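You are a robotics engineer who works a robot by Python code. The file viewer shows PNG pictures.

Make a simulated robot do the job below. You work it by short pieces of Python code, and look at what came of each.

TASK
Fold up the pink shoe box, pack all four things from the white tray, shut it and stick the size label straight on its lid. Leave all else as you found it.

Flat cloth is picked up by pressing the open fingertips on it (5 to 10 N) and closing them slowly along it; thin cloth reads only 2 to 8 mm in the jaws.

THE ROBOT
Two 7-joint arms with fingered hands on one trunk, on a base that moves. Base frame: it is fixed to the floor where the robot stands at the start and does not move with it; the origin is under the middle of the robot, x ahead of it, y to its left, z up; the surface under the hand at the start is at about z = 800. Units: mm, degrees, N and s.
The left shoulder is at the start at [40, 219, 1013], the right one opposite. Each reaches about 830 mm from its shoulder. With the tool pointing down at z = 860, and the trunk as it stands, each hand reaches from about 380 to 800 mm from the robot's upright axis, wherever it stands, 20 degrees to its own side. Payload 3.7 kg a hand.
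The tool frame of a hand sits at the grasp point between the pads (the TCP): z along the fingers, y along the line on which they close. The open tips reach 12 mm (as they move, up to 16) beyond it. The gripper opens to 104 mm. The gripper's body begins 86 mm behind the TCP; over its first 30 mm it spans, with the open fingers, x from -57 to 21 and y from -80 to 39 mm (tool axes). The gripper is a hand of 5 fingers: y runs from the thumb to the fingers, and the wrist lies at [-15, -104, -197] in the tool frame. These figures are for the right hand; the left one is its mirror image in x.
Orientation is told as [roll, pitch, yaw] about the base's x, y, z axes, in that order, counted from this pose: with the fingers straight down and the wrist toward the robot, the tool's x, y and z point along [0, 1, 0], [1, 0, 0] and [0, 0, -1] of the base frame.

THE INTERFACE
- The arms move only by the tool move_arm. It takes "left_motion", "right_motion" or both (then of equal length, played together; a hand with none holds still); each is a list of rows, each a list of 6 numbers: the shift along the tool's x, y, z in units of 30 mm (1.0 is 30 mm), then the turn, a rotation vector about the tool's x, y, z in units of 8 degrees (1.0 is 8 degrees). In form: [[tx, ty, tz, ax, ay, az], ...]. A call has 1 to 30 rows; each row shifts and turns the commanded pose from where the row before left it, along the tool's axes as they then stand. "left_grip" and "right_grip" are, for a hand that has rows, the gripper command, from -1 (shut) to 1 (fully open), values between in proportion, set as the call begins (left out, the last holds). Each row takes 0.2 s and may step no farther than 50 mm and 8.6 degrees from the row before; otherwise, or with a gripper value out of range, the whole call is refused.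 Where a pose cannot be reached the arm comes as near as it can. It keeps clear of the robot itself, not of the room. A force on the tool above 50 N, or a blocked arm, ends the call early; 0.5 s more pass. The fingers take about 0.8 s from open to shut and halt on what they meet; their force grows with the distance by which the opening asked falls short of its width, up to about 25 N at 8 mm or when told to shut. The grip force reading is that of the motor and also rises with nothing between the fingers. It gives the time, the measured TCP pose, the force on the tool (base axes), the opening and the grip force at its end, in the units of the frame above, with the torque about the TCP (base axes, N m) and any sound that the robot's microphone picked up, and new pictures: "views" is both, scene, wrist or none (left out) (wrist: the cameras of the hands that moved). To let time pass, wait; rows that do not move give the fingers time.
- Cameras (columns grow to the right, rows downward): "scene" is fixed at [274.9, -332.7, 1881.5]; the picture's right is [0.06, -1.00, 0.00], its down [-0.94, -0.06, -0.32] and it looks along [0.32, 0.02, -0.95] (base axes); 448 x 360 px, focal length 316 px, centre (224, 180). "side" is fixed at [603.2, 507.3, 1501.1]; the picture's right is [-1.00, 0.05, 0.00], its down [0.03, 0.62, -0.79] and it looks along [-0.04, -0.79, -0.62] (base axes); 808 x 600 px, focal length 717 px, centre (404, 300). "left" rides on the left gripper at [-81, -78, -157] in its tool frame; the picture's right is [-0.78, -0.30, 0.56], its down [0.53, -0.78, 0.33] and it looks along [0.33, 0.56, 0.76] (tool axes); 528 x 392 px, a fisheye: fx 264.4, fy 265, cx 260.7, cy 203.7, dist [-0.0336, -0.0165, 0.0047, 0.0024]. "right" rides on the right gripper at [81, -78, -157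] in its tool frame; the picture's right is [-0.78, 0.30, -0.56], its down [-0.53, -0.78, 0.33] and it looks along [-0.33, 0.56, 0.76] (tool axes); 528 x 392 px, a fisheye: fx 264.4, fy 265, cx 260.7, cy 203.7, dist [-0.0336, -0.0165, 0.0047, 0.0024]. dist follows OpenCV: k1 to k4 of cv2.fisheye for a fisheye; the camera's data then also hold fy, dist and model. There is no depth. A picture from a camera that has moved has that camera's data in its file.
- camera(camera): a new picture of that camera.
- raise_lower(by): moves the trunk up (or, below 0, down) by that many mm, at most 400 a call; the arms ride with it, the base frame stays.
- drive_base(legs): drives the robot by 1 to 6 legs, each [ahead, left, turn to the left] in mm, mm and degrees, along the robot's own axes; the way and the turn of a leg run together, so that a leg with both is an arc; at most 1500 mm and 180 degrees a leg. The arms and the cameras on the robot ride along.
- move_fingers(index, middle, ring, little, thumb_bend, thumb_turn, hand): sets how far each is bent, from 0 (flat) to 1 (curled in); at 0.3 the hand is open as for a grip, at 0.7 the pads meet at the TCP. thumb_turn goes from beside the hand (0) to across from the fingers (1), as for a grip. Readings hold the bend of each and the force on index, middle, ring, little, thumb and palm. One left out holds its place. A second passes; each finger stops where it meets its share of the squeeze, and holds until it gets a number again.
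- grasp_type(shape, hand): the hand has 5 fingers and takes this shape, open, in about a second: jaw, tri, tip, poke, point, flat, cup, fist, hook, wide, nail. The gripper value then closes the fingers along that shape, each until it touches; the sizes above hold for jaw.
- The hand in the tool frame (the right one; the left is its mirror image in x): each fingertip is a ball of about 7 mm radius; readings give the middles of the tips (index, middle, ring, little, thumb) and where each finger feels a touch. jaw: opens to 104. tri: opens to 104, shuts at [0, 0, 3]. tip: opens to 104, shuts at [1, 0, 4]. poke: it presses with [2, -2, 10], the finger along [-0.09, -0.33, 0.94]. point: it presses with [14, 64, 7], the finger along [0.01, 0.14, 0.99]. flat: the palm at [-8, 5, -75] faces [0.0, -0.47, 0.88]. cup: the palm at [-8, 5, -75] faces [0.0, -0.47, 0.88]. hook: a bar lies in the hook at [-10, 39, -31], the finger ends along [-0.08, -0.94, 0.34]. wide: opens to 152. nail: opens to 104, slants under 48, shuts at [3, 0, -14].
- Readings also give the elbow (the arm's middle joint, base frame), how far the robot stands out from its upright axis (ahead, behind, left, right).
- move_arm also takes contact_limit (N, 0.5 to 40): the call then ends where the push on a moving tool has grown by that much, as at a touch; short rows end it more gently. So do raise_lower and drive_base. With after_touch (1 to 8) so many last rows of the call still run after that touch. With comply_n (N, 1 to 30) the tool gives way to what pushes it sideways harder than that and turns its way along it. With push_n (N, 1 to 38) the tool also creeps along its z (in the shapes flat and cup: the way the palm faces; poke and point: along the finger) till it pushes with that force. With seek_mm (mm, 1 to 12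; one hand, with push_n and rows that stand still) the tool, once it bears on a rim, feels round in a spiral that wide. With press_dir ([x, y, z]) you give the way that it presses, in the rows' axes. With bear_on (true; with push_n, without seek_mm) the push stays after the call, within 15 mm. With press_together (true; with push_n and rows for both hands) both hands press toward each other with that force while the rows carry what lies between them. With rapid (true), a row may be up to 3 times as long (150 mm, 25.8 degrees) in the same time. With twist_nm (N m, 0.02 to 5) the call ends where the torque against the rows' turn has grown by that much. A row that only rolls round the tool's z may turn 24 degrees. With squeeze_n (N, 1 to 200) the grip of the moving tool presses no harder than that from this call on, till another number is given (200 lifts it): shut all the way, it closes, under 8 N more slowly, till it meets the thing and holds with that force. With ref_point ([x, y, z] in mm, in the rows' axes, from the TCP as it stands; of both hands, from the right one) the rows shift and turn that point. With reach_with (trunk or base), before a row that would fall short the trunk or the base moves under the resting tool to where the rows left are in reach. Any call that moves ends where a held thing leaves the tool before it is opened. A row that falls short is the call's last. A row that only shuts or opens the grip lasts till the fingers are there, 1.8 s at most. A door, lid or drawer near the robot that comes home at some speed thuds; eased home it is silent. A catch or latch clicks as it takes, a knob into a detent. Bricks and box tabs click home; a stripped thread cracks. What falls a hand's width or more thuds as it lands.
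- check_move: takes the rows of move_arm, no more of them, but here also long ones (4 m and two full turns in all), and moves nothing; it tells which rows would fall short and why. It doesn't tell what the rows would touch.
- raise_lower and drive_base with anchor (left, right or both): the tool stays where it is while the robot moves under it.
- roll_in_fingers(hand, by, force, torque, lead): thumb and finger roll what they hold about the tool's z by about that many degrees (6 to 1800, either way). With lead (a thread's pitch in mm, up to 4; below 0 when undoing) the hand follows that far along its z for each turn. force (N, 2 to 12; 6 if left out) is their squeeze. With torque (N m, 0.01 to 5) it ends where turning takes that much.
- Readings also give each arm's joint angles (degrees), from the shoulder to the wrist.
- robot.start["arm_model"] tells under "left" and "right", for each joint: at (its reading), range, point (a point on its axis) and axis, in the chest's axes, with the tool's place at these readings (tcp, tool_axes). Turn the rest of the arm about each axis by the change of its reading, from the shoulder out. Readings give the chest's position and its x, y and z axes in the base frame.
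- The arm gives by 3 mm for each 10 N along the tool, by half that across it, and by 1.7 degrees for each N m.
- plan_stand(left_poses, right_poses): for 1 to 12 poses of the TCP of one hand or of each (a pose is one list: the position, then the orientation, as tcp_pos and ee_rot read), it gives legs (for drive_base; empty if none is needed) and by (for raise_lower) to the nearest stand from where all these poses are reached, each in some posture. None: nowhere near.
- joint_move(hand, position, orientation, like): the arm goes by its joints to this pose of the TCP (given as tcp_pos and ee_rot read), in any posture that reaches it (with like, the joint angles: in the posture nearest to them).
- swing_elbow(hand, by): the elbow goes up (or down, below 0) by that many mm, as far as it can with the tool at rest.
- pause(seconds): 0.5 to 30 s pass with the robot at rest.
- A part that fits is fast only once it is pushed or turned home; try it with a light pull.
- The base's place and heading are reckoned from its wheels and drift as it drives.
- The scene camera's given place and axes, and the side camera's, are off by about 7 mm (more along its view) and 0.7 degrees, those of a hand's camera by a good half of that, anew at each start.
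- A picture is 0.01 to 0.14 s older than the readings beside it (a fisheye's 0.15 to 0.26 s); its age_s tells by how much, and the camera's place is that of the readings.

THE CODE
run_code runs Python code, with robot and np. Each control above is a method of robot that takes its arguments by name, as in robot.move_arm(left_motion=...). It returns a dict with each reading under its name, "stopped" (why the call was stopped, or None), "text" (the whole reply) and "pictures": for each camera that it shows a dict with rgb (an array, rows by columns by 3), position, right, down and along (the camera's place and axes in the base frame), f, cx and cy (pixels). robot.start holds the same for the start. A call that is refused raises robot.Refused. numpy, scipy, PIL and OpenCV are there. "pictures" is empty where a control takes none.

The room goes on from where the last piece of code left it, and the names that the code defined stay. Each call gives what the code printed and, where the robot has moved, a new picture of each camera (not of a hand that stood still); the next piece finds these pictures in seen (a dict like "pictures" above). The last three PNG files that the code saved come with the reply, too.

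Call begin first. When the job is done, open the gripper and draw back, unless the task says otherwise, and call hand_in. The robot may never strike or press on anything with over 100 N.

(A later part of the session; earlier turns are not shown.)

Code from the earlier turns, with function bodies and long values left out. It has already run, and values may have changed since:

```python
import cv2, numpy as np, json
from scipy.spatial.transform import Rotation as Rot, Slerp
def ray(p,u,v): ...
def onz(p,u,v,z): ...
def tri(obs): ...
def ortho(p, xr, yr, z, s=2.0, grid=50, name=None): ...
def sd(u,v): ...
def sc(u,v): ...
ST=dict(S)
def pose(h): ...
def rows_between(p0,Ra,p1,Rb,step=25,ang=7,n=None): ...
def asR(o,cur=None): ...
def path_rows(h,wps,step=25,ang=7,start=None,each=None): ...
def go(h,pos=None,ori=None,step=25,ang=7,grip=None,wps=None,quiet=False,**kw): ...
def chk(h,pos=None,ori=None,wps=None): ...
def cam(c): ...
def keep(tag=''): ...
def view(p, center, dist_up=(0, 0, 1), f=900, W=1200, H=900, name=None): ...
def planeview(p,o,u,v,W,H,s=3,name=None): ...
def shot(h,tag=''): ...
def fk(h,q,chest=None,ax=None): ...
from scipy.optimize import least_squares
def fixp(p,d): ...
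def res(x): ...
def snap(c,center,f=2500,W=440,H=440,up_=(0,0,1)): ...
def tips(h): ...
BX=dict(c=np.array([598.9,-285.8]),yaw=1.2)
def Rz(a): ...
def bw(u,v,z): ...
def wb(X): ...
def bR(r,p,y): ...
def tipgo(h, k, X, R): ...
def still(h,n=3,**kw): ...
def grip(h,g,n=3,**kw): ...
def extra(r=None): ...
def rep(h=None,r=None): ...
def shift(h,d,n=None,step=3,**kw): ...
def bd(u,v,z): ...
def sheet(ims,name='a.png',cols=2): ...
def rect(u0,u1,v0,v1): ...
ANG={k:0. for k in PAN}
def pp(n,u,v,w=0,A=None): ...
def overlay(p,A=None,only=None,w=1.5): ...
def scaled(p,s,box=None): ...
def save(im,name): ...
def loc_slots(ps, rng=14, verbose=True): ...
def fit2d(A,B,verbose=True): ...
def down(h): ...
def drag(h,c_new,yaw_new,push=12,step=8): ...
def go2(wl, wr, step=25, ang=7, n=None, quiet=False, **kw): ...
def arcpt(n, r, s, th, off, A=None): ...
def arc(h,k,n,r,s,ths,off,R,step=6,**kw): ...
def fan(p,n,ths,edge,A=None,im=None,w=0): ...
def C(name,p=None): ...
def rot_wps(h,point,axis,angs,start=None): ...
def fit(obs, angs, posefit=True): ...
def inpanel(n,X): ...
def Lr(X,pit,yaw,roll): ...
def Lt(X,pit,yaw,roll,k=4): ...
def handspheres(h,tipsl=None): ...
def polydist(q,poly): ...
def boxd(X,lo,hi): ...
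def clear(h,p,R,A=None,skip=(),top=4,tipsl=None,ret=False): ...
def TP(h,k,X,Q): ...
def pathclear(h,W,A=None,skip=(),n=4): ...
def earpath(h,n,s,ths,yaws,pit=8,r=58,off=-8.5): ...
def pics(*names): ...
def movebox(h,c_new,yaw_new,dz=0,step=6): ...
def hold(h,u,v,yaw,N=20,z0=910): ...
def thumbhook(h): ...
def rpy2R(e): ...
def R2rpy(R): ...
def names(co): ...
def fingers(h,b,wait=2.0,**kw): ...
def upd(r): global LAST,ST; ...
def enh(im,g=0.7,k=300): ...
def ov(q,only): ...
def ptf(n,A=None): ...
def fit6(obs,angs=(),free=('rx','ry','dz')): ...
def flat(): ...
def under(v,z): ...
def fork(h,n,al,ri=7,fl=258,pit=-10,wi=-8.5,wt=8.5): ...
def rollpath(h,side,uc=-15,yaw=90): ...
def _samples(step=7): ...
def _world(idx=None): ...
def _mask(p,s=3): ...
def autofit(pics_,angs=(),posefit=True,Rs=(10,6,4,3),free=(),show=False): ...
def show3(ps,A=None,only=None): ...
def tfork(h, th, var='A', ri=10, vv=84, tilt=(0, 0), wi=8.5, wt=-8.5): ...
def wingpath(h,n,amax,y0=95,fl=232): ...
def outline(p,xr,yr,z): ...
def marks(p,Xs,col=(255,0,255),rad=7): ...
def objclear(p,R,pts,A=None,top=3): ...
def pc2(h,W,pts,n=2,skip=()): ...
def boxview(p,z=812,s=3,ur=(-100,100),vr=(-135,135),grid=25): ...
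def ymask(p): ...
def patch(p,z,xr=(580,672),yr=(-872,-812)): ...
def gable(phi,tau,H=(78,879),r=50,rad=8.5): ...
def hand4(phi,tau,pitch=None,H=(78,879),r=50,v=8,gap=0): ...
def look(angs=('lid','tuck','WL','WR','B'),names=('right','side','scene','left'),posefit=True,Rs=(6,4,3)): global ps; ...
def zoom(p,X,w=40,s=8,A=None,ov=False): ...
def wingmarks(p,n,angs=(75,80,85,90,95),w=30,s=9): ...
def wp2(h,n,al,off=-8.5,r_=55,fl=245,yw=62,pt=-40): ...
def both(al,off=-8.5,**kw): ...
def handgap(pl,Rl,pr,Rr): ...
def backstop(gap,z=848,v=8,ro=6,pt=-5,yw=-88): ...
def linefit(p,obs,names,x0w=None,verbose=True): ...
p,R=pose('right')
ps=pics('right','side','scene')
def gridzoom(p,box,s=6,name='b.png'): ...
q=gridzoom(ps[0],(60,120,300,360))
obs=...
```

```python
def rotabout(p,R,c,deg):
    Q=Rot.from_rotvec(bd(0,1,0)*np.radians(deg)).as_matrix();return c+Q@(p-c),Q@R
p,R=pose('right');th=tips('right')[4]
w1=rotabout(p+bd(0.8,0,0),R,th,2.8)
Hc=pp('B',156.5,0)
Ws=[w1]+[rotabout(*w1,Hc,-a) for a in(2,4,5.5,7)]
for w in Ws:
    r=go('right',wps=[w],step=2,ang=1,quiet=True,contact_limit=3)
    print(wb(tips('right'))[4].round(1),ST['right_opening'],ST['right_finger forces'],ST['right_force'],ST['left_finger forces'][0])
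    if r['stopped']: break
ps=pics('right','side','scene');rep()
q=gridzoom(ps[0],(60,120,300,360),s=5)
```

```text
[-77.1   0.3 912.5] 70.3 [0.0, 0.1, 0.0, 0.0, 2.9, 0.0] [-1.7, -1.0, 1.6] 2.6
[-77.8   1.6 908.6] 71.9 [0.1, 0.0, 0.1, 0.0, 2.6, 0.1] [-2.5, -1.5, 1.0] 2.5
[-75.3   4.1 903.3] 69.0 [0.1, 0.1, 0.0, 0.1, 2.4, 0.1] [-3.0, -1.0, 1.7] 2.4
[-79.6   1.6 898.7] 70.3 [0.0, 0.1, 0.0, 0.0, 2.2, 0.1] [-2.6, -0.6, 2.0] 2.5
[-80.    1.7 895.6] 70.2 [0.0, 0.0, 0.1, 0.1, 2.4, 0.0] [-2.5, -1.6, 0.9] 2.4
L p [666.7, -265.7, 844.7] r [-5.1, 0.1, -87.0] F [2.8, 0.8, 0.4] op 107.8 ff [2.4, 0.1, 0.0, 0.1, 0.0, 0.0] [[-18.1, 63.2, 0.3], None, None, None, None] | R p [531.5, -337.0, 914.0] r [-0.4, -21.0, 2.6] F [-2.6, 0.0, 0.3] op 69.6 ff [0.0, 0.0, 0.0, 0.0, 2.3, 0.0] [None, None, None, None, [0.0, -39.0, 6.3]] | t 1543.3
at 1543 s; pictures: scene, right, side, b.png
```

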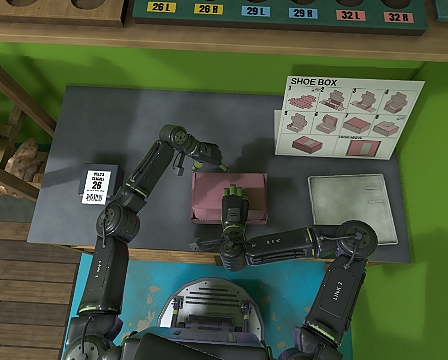

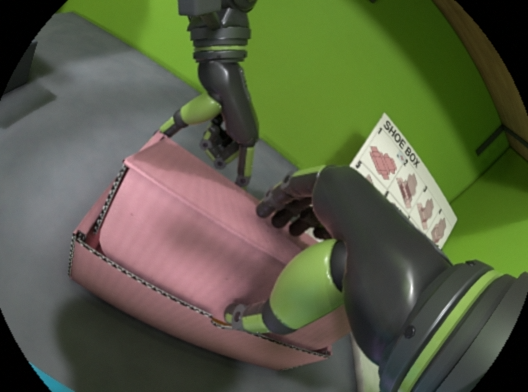

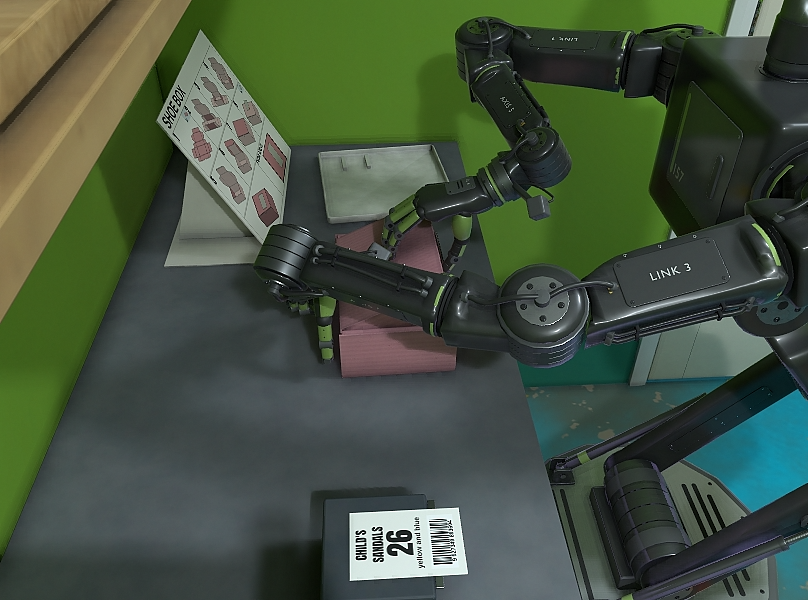

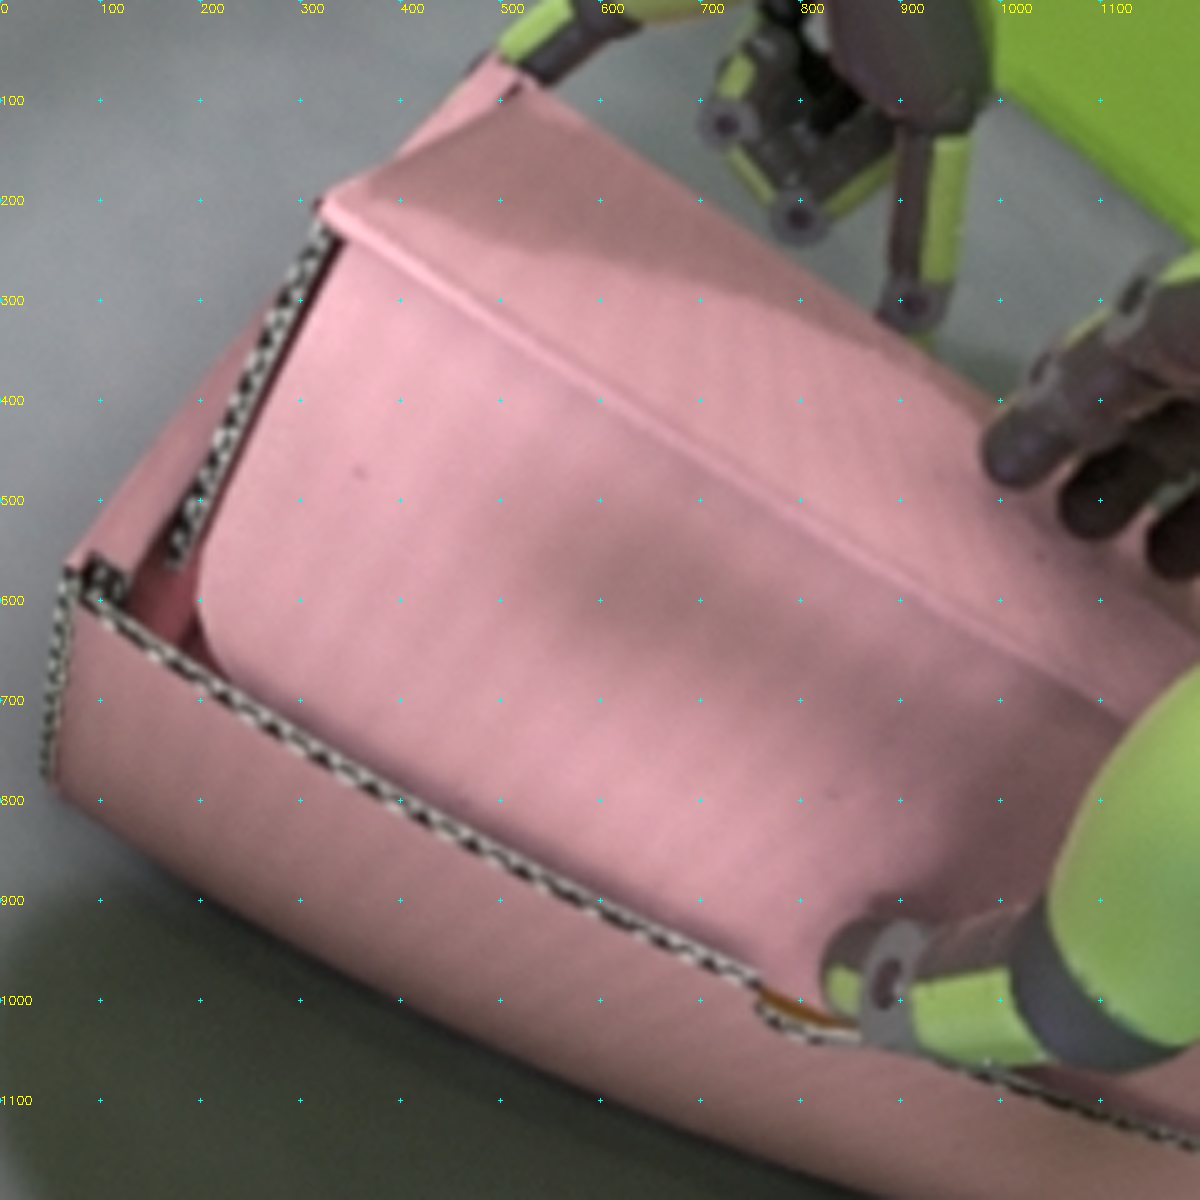

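```python
p,R=pose('right');Hc=pp('B',156.5,0)
w1=rotabout(p,R,Hc,-1.6)
th=w1[0]+w1[1]@np.array(ST['right_fingertips'][4])
w2=rotabout(*w1,th,3.5)
for w in(w1,w2):
    r=go('right',wps=[w],step=2,ang=1,quiet=True,contact_limit=3)
    print(wb(tips('right'))[[0,4]].round(1).tolist(),ST['right_opening'],ST['right_finger forces'],ST['right_force'],ST['left_finger forces'][0])
for k in range(4):
    p,R=pose('right');f=tips('right')[:2].mean(0)
    w=rotabout(*rotabout(p,R,f,5),Hc,-1.5)
    r=go('right',wps=[w],step=2.5,ang=1.5,quiet=True,contact_limit=4)
    print(wb(tips('right'))[[0,4]].round(1).tolist(),ST['right_opening'],ST['right_finger forces'],ST['right_force'],ST['left_finger forces'][0])
ANG['lid']=73;ANG['tuck']=100
ps=pics('right','side','scene','left');rep();show3(ps)
```

```text
[[1.5, 8.2, 922.1], [-79.0, 2.6, 891.1]] 69.7 [0.0, 0.0, 0.0, 0.0, 2.5, 0.0] [-1.5, -0.9, 0.5] 2.5
[[2.3, 7.8, 919.5], [-80.6, 2.2, 892.4]] 71.3 [1.3, 1.1, 0.1, 0.0, 2.0, 0.0] [-3.1, 0.7, 2.4] 2.4
[[1.0, 6.7, 917.0], [-81.5, 1.6, 895.1]] 71.2 [0.8, 1.2, 0.0, 0.0, 2.0, 0.1] [-2.0, 0.4, 2.1] 2.0
[[0.1, 5.7, 916.6], [-82.3, 0.5, 899.5]] 71.2 [0.4, 2.9, 0.0, 0.1, 0.0, 0.0] [0.1, -0.4, 3.4] 1.4
[[-1.0, 7.7, 912.4], [-86.8, 1.8, 899.4]] 69.7 [0.2, 2.3, 0.0, 0.0, 0.0, 0.0] [0.5, -0.3, 1.4] 0.7
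[[-1.4, 5.7, 911.8], [-87.8, -0.2, 903.8]] 69.2 [0.0, 3.1, 0.1, 0.1, 0.0, 0.1] [1.6, -0.1, 3.1] 0.3
L p [666.4, -265.8, 844.6] r [-5.2, 0.2, -87.1] F [-0.2, 0.8, 0.2] op 108.0 ff [0.3, 0.0, 0.0, 0.0, 0.0, 0.1] [[-19.6, 62.7, 0.5], None, None, None, None] | R p [527.0, -338.1, 911.7] r [-0.5, -5.7, 2.3] F [2.2, 0.0, 2.2] op 69.3 ff [0.0, 2.7, 0.0, 0.1, 0.0, 0.1] [None, [-10.1, 41.9, 11.5], None, None, None] | t 1550.3
at 1550 s; pictures: scene, right, side, a.png
```

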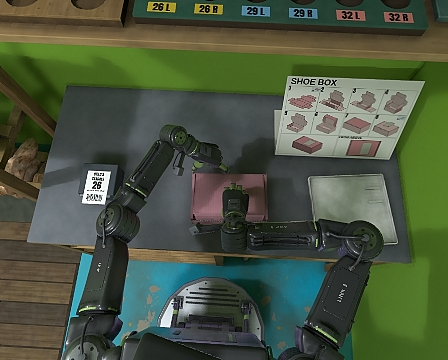

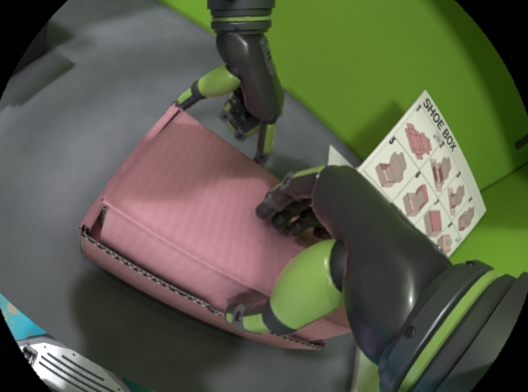

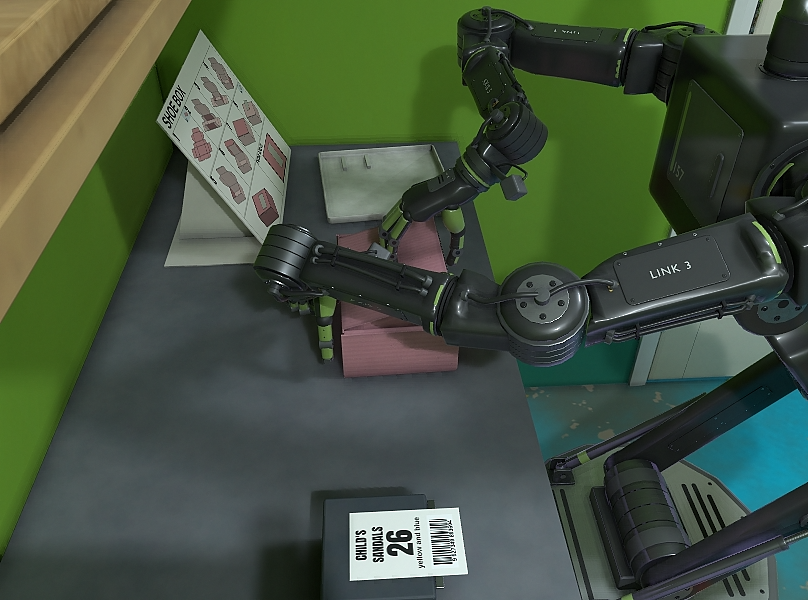

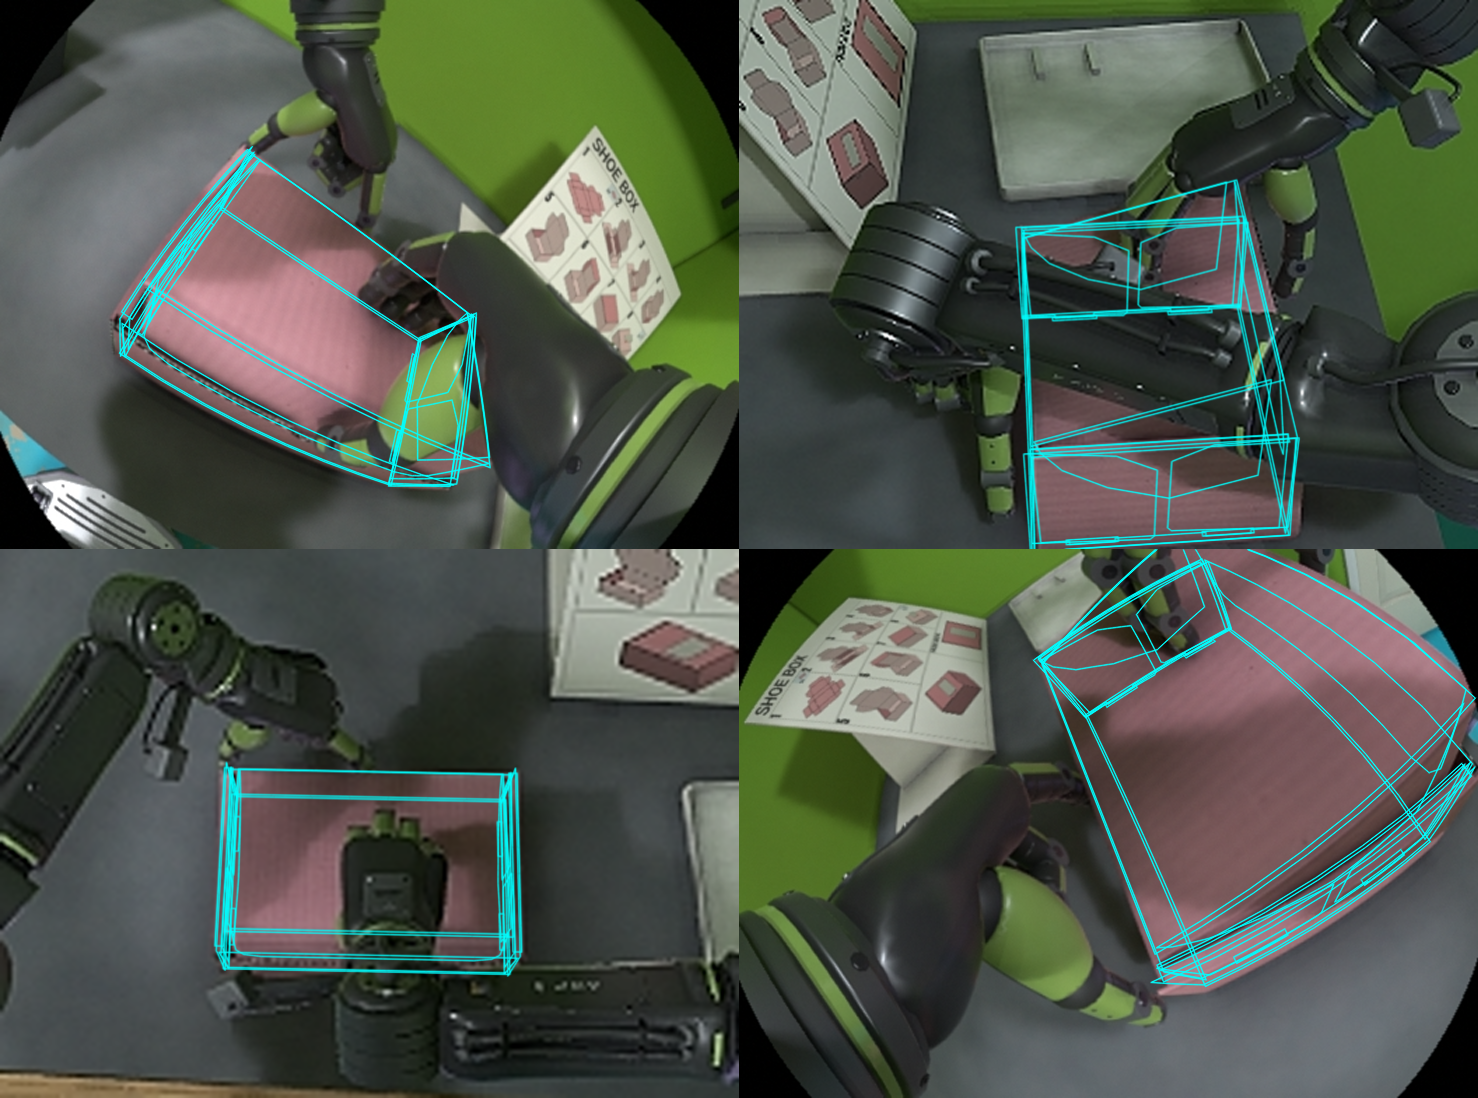

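```python
p,R=pose('right');f=wb(tips('right')[:2].mean(0));print(f)
ft=np.array(ST['right_fingertips'][:2]).mean(0)
for z_,pt,du in((906,0,-1.5),(900,4,-2.5),(896,7,-3),(893,8,-3.3),(891,8,-3.4),(889,8,-3.5),(887.5,8,-3.5)):
    Q=bR(0,pt,0);P=bw(f[0]+du,f[1],z_)-Q@ft
    r=go('right',P,Q,step=2,ang=1.5,quiet=True,contact_limit=4)
    print(wb(tips('right'))[[0,1,4]].round(1).tolist(),ST['right_finger forces'],ST['right_force'],ST['left_finger forces'][0])
    if r['stopped'] or ST['right_force'][2]>7: break
ANG['lid']=88;ANG['tuck']=91
ps=pics('right','side','scene','left');rep();show3(ps)
```

```text
[ -2.   -2.2 911.5]
[[-3.7, 7.3, 905.7], [-3.7, -9.1, 905.5], [-90.4, 0.2, 906.7]] [0.0, 2.3, 0.0, 0.0, 0.0, 0.0] [1.3, -1.0, 2.2] 0.3
[[-4.0, 7.8, 899.6], [-2.9, -9.2, 899.2], [-90.4, 0.7, 906.1]] [0.1, 0.0, 0.1, 0.1, 0.1, 0.1] [-0.2, 0.4, -0.2] 0.0
[[-3.8, 5.7, 896.4], [-2.9, -11.3, 895.9], [-89.8, -0.6, 907.5]] [0.0, 2.2, 0.0, 0.0, 0.0, 0.0] [0.1, -0.4, 1.9] 0.2
[[-5.7, 3.8, 892.4], [-5.8, -13.0, 892.3], [-91.4, -2.7, 905.4]] [0.0, 1.5, 0.1, 0.1, 0.1, 0.1] [0.4, 0.7, 1.0] 0.1
[[-4.3, 5.4, 891.7], [-4.4, -11.4, 891.7], [-90.0, -1.4, 904.4]] [0.7, 1.5, 0.0, 0.0, 0.0, 0.0] [0.5, 0.0, 2.1] 0.1
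[[-5.8, 6.9, 889.6], [-6.0, -9.9, 889.4], [-92.2, 0.2, 902.3]] [0.4, 1.6, 0.1, 0.0, 0.0, 0.0] [1.0, -0.5, 1.6] 0.1
[[-6.2, 6.3, 888.4], [-7.4, -10.3, 888.7], [-92.6, -0.6, 901.1]] [0.1, 1.5, 0.1, 0.0, 0.1, 0.0] [-0.7, 0.8, 1.9] 0.1
L p [666.3, -265.7, 844.6] r [-5.2, 0.2, -87.1] F [0.1, -0.2, 0.0] op 108.0 ff [0.0, 0.0, 0.1, 0.0, 0.0, 0.1]  | R p [523.1, -338.6, 898.0] r [-0.1, 8.1, 3.1] F [-0.4, 0.2, 0.8] op 70.0 ff [0.8, 0.1, 0.0, 0.0, 0.0, 0.0] [[10.4, 45.7, 11.5], None, None, None, None] | t 1558.8
at 1559 s; pictures: scene, right, side, a.png
```

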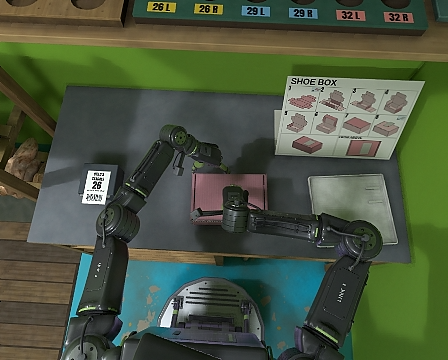

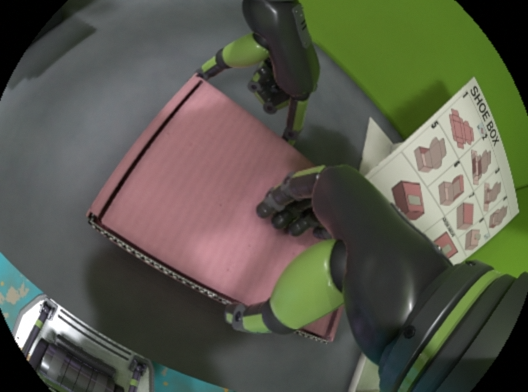

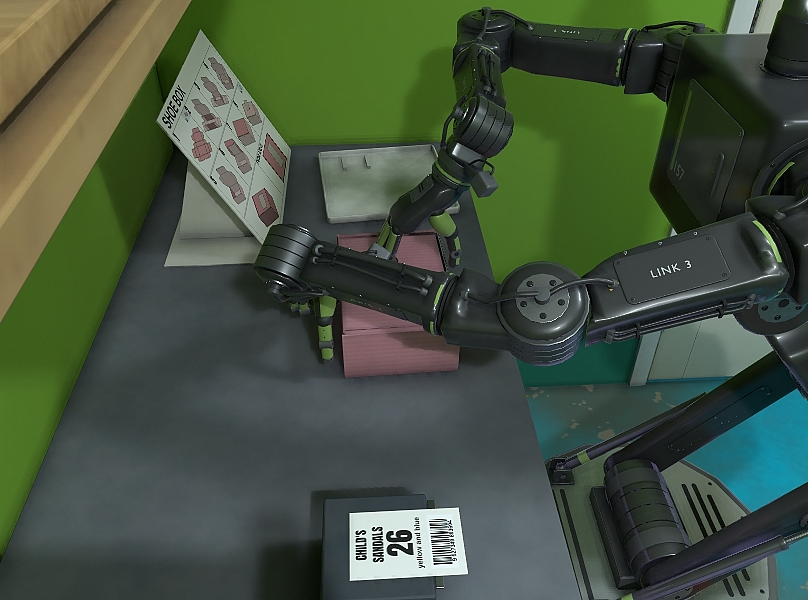

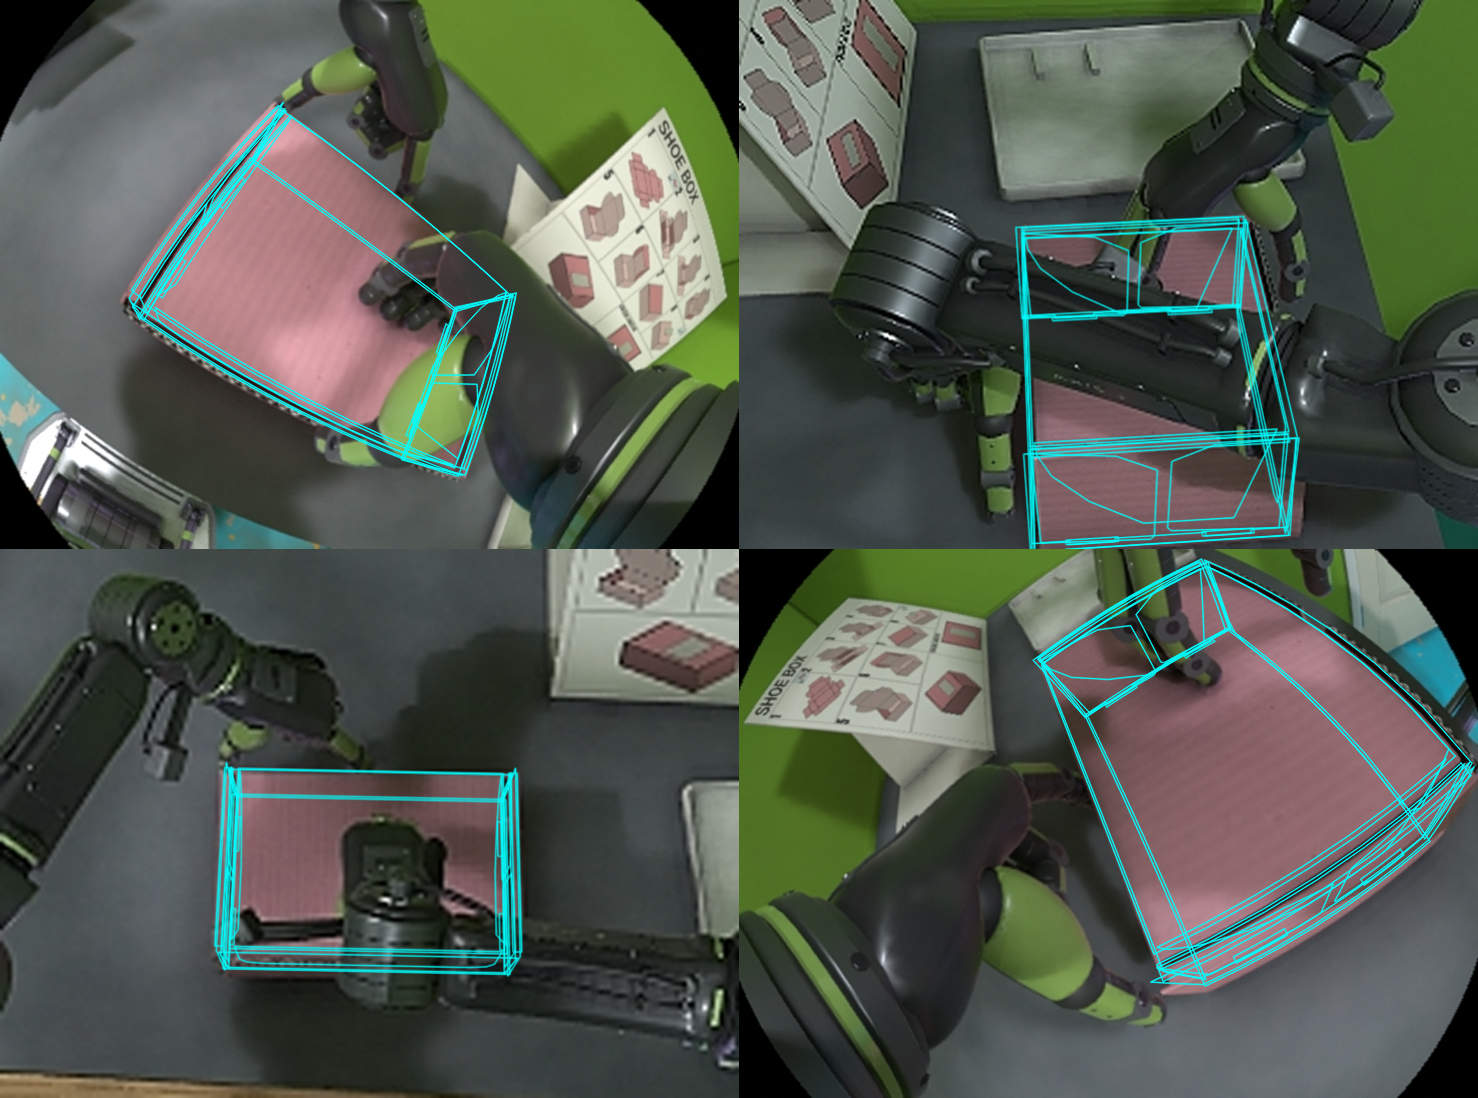

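```python
for k in range(4):
    r=shift('right',[0,0,-1.2],n=1);upd(robot.pause(seconds=0.5))
    print(wb(tips('right'))[[0,1]].round(1).tolist(),ST['right_finger forces'],ST['right_mean force'])
    if ST['right_mean force'][2]>4.5: break
D0=C('left')
r=shift('right',[0,0,18],n=6)
upd(robot.pause(seconds=2))
ps=pics('right','side','scene','left');rep()
sheet([enh(scaled(D0,2,(200,0,528,330))['rgb']),enh(scaled(ps[3],2,(200,0,528,330))['rgb'])],'b.png')
save(enh(scaled(ps[0],4,(60,60,360,360))['rgb'],0.9,265),'c.png')
```

```text
[[-4.8, 6.8, 886.8], [-5.4, -9.5, 888.3]] [2.0, 0.1, 0.0, 0.0, 0.1, 0.0] [0.05, 0.44, 1.75]
[[-5.3, 5.9, 885.2], [-6.0, -10.4, 886.7]] [3.1, 0.1, 0.0, 0.1, 0.1, 0.0] [-0.53, 0.06, 3.29]
[[-4.9, 6.3, 885.1], [-5.5, -10.0, 886.6]] [4.3, 0.0, 0.0, 0.0, 0.1, 0.0] [-1.25, 0.2, 4.21]
[[-4.7, 7.3, 886.6], [-3.8, -9.6, 887.1]] [3.6, 3.3, 0.0, 0.0, 0.0, 0.0] [-1.55, 0.1, 6.83]
L p [667.3, -265.5, 845.2] r [-5.2, 0.2, -87.1] F [0.4, -0.5, 0.4] op 108.0 ff [0.0, 0.0, 0.1, 0.2, 0.0, 0.0]  | R p [525.4, -337.9, 910.6] r [-0.1, 7.9, 3.1] F [0.2, 0.3, 0.2] op 69.2 ff [0.0, 0.1, 0.0, 0.0, 0.1, 0.0]  | t 1566.8
at 1567 s; pictures: scene, right, side, b.png, c.png
```

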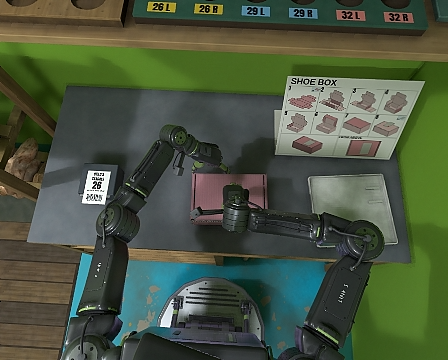

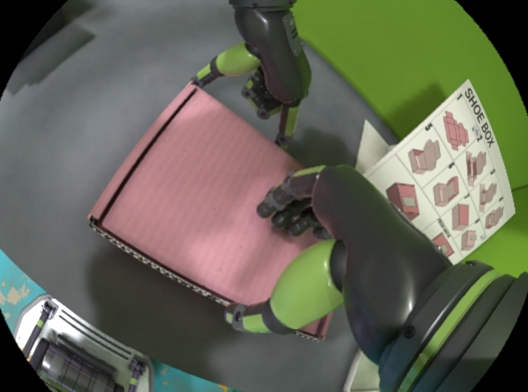

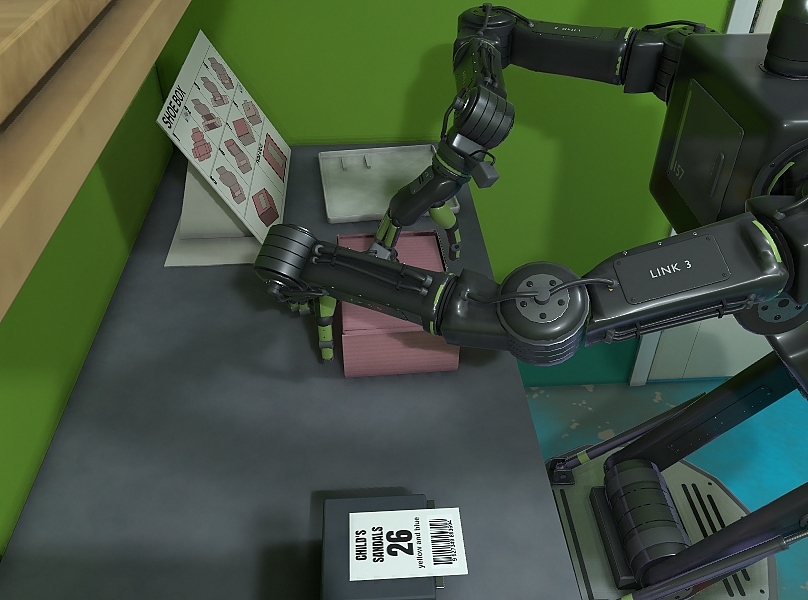

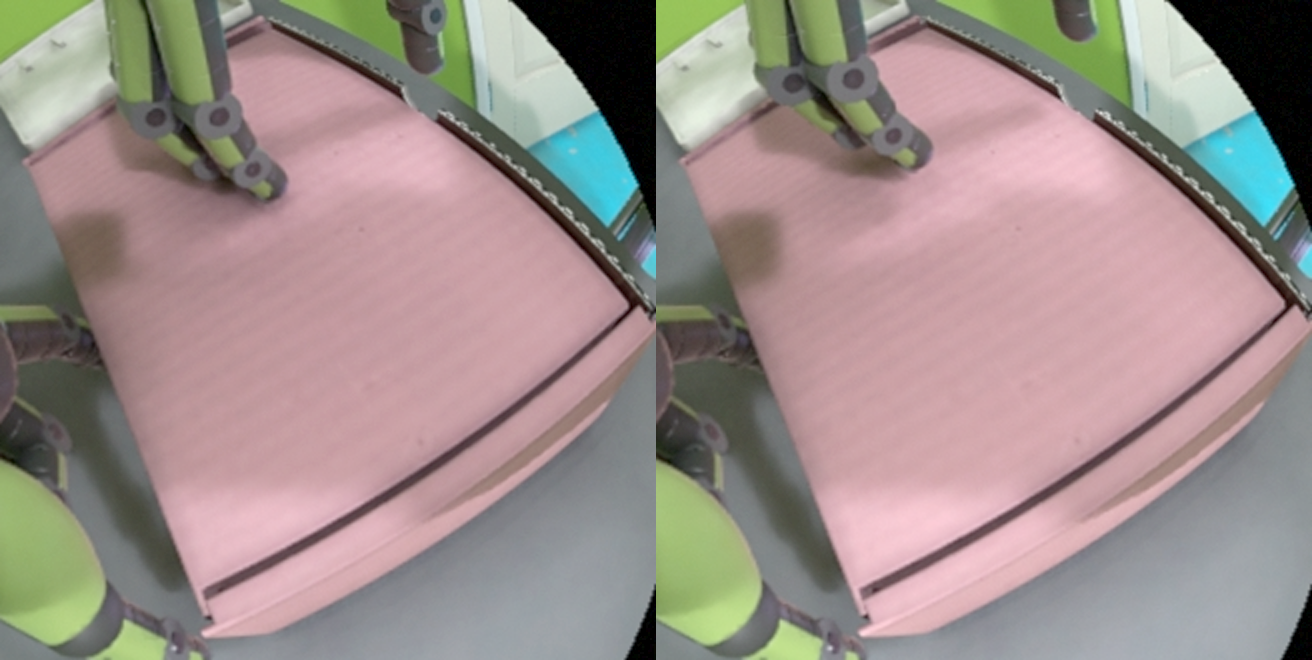

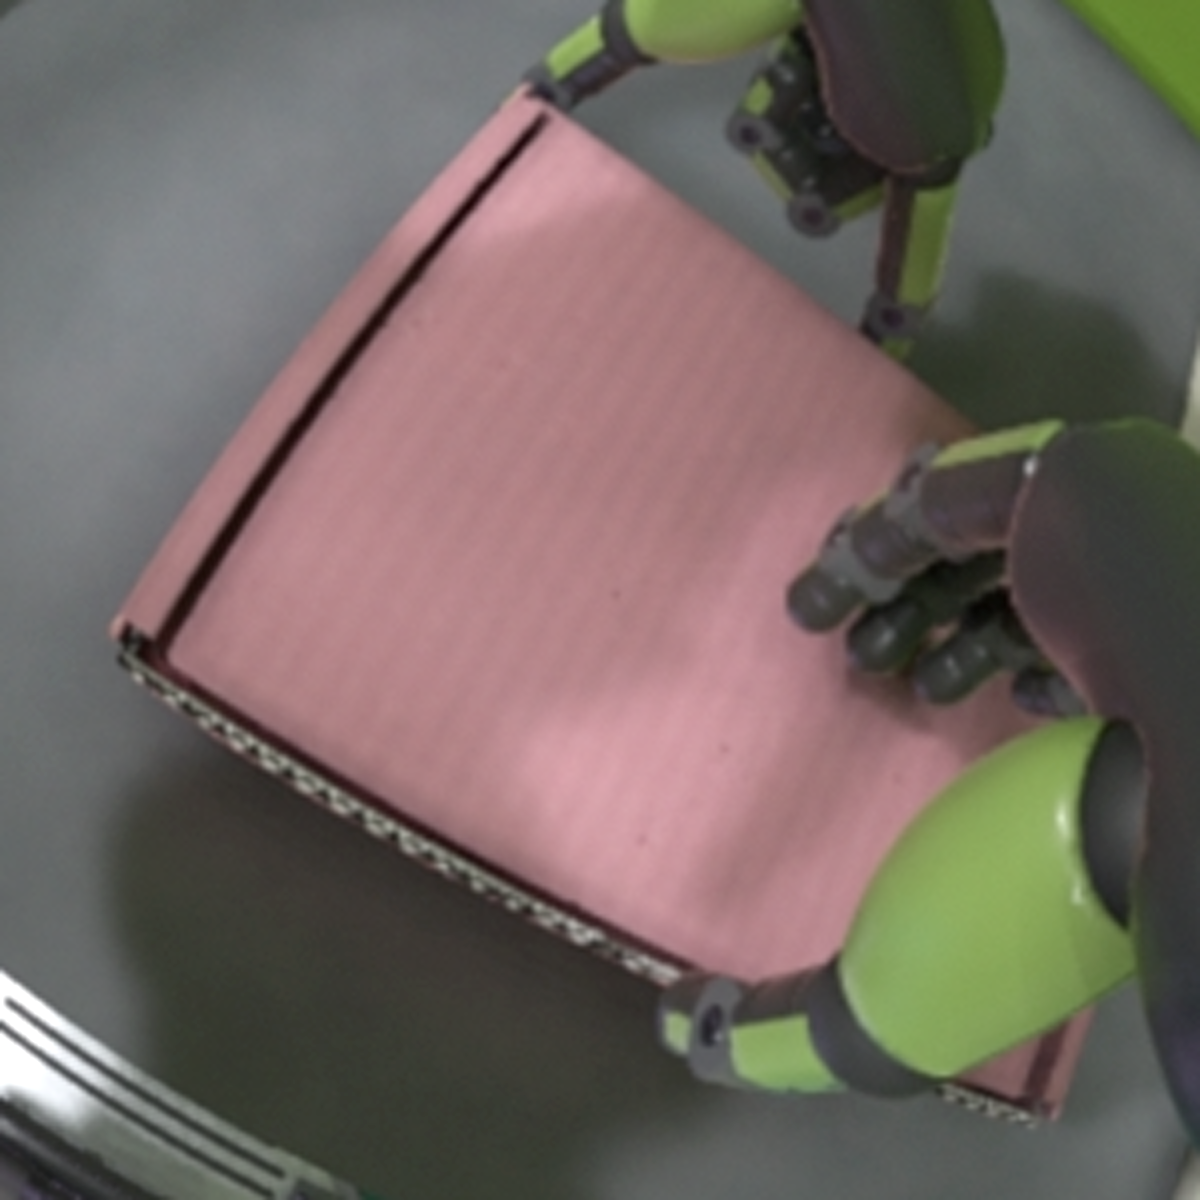

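```python
BX['c']=np.array([567.5,-335.5]);BX['yaw']=2.7;ANG.update(lid=91,tuck=90,B=91,F=86)
autofit(ps,angs=('F',),Rs=(5,3))
Q=bR(0,-30,0)
W=[TP('right',4,bw(-108,0,905),bR(0,-15,0)),TP('right',4,bw(-106,0,880),Q),TP('right',4,bw(-100,0,863),Q)]
W=[(w[0]+[0,0,(18 if i==0 else 0)],w[1]) for i,w in enumerate(W)]
pathclear('right',W+[TP('right',4,bw(-88,0,863),Q)],n=2);r=chk('right',wps=W)
if 'every row' in r['text']:
    go('right',wps=W,step=8,ang=4,contact_limit=3)
    for k in range(14):
        r=shift('right',bd(1.5,0,0),n=1);upd(robot.pause(seconds=0.5))
        print(wb(tips('right'))[4].round(1),ST['right_finger forces'][4],ST['right_mean force'],ST['left_finger forces'][0])
        if ST['right_mean force'][0]<-5.5: break
ps=pics('right','side','scene','left');rep()
save(enh(scaled(ps[3],3,(200,0,528,330))['rgb']),'b.png')
```

```text
fit c [ 569.1 -335.3] yaw 3.4 {} {'F': 89.4} n [78, 135, 267, 103] med 0.50
   th/F:33 f1/lid:38 f0/lid:39
   th/F:42 th/tuck:49 th/lid:49
--
   th/F:26 th/tuck:33 th/lid:33
   th/F:17 th/lid:21 th/tuck:21
--
   th/F:14 th/tuck:18 th/lid:18
   th/F:11 th/tuck:15 th/lid:17
--
   th/F:5 th/tuck:9 th/lid:12
   th/F:-1 th/tuck:3 th/lid:7
--
every row is in reach
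right fingertips at the last pose, as now bent (base frame): [[543.0, -330.0, 907.0], [545.0, -347.0, 906.0], [544.0, -363.0, 910.0], [540.0, -379.0, 922.0], [469.0, -341.0, 863.0]]
R p [504.9, -337.5, 885.3] r [-0.1, -29.9, 3.2] F [-0.9, -0.1, -0.9] op 69.2 ff [0.0, 0.0, 0.1, 0.0, 0.0, 0.0]  | t 1570.8  
[-98.3   0.5 861.7] 0.0 [0.26, 0.12, 0.26] 0.1
[-96.3   1.1 863. ] 0.2 [0.44, 0.07, 0.03] 0.0
[-95.7   0.  863. ] 0.1 [0.09, -0.29, 0.27] 0.0
[-94.4   0.8 862. ] 0.0 [0.17, -0.28, -0.17] 0.0
[-93.4   2.5 863.4] 0.0 [-0.1, 0.04, -0.17] 0.0
[-92.1   2.2 864.1] 0.1 [-0.01, 0.3, 0.4] 0.0
[-90.3   2.  863.7] 0.7 [-0.47, 0.42, 0.54] 0.1
[-91.    2.  863.6] 1.5 [-1.68, 0.04, -0.74] 0.8
[-87.9   1.4 863.8] 2.2 [-2.33, -0.1, -0.34] 1.6
[-85.8   2.2 863.7] 2.7 [-2.44, -0.37, 0.17] 2.0
[-83.4   0.7 864.5] 2.7 [-2.89, 0.5, -0.19] 2.2
[-83.6   1.2 863.8] 3.3 [-3.56, -0.07, -0.3] 2.8
[-81.8  -1.8 862.4] 4.2 [-4.26, -0.29, -0.51] 3.5
[-81.9   1.3 864.6] 5.1 [-5.16, -0.31, 0.38] 4.1
L p [668.1, -265.6, 845.3] r [-5.2, 0.1, -86.7] F [3.9, -0.1, 0.1] op 107.7 ff [4.3, 0.0, 0.1, 0.0, 0.0, 0.0] [[-16.3, 62.8, 0.2], None, None, None, None] | R p [524.3, -336.8, 888.7] r [-0.3, -29.6, 3.2] F [-5.6, -0.3, -0.8] op 69.9 ff [0.0, 0.0, 0.0, 0.0, 5.1, 0.0] [None, None, None, None, [0.0, -38.2, 5.9]] | t 1586.4
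at 1586 s; pictures: scene, right, side, b.png
```

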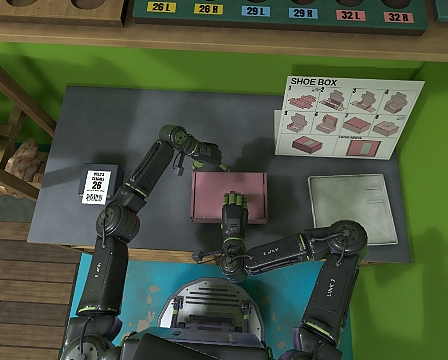

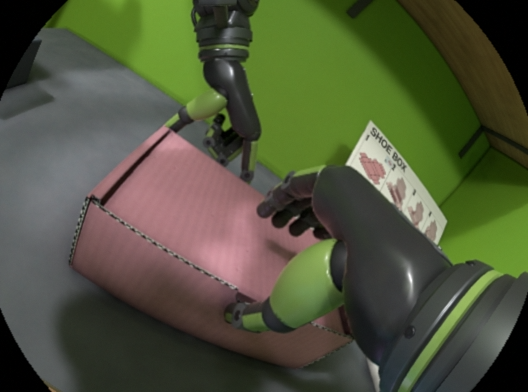

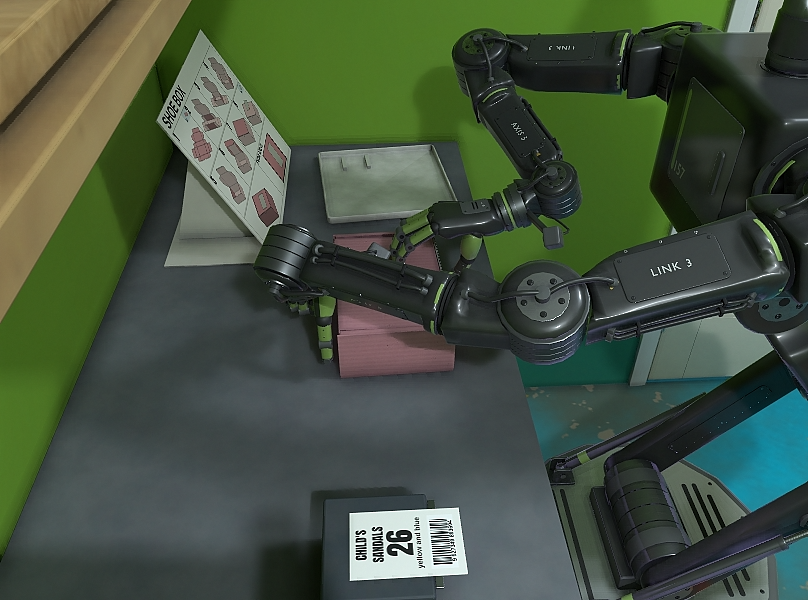

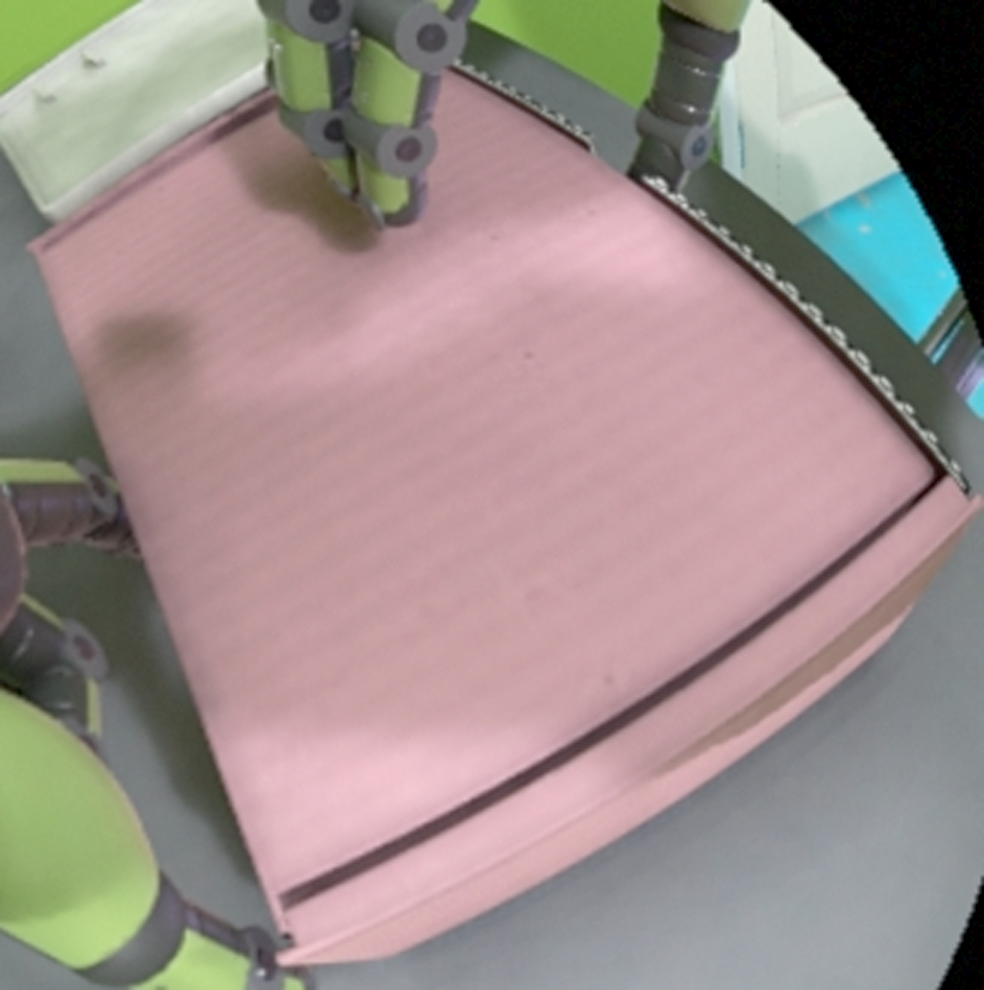

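```python
r=shift('right',bd(-22,0,0),n=10)
upd(robot.pause(seconds=2))
L1=C('left');save(enh(scaled(L1,3,(200,0,528,330))['rgb']),'b.png')
p,R=pose('right')
go('right',wps=[(p+[0,0,50],bR(0,-20,0)),(bw(-60,-150,985),bR(0,0,20))],step=15)
pl,Rl=pose('left')
WB=[(pl+bd(10,0,0),Rl),(pl+bd(10,0,55),Rl),(pl+bd(0,50,110),Rl),(bw(20,240,1010),bR(0,0,-70)),(np.array([490,-110,1000.]),rpy2R([0,0,-45]))]
if 'every row' in chk('left',wps=WB)['text']: go('left',wps=WB,step=15)
ANG.update(F=89,lid=91,tuck=89,B=90.5);BX['c']=np.array([570.5,-335.5])
look(angs=('lid','B'),Rs=(6,4,3))
```

```text
R p [518.6, -489.6, 985.2] r [0.1, -0.3, 23.8] F [-0.1, 0.4, -0.1] op 69.6 ff [0.0, 0.0, 0.0, 0.0, 0.0, 0.1]  | t 1594.1  
every row is in reach
left fingertips at the last pose, as now bent (base frame): [[525.0, -163.0, 1000.0], [492.0, -97.0, 1057.0], [500.0, -84.0, 1063.0], [509.0, -76.0, 1067.0], [448.0, -68.0, 999.0]]
L p [489.4, -108.7, 1001.0] r [0.0, 0.0, -45.0] F [-0.6, 0.1, 0.6] op 107.8 ff [0.1, 0.1, 0.1, 0.0, 0.0, 0.0]  | t 1600.0  
L p [489.2, -108.8, 1001.0] r [0.2, -0.1, -45.0] F [0.3, -0.5, 0.4] op 107.8 ff [0.1, 0.0, 0.0, 0.0, 0.0, 0.0]  | R p [518.6, -489.3, 984.5] r [0.2, -0.3, 23.8] F [0.1, 0.1, -0.2] op 69.6 ff [0.0, 0.0, 0.1, 0.0, 0.1, 0.0]  | t 1600.5  
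fit c [ 568.6 -334.6] yaw 2.9 {} {'lid': 69.5, 'B': 89.8} n [185, 177, 377, 204] med 0.52
mean F [-0.01, -0.34, -0.13] phi 69.3 tip [-90.9   0.  866.5]
at 1600 s; pictures: scene, right, left, side, b.png, a.png
```

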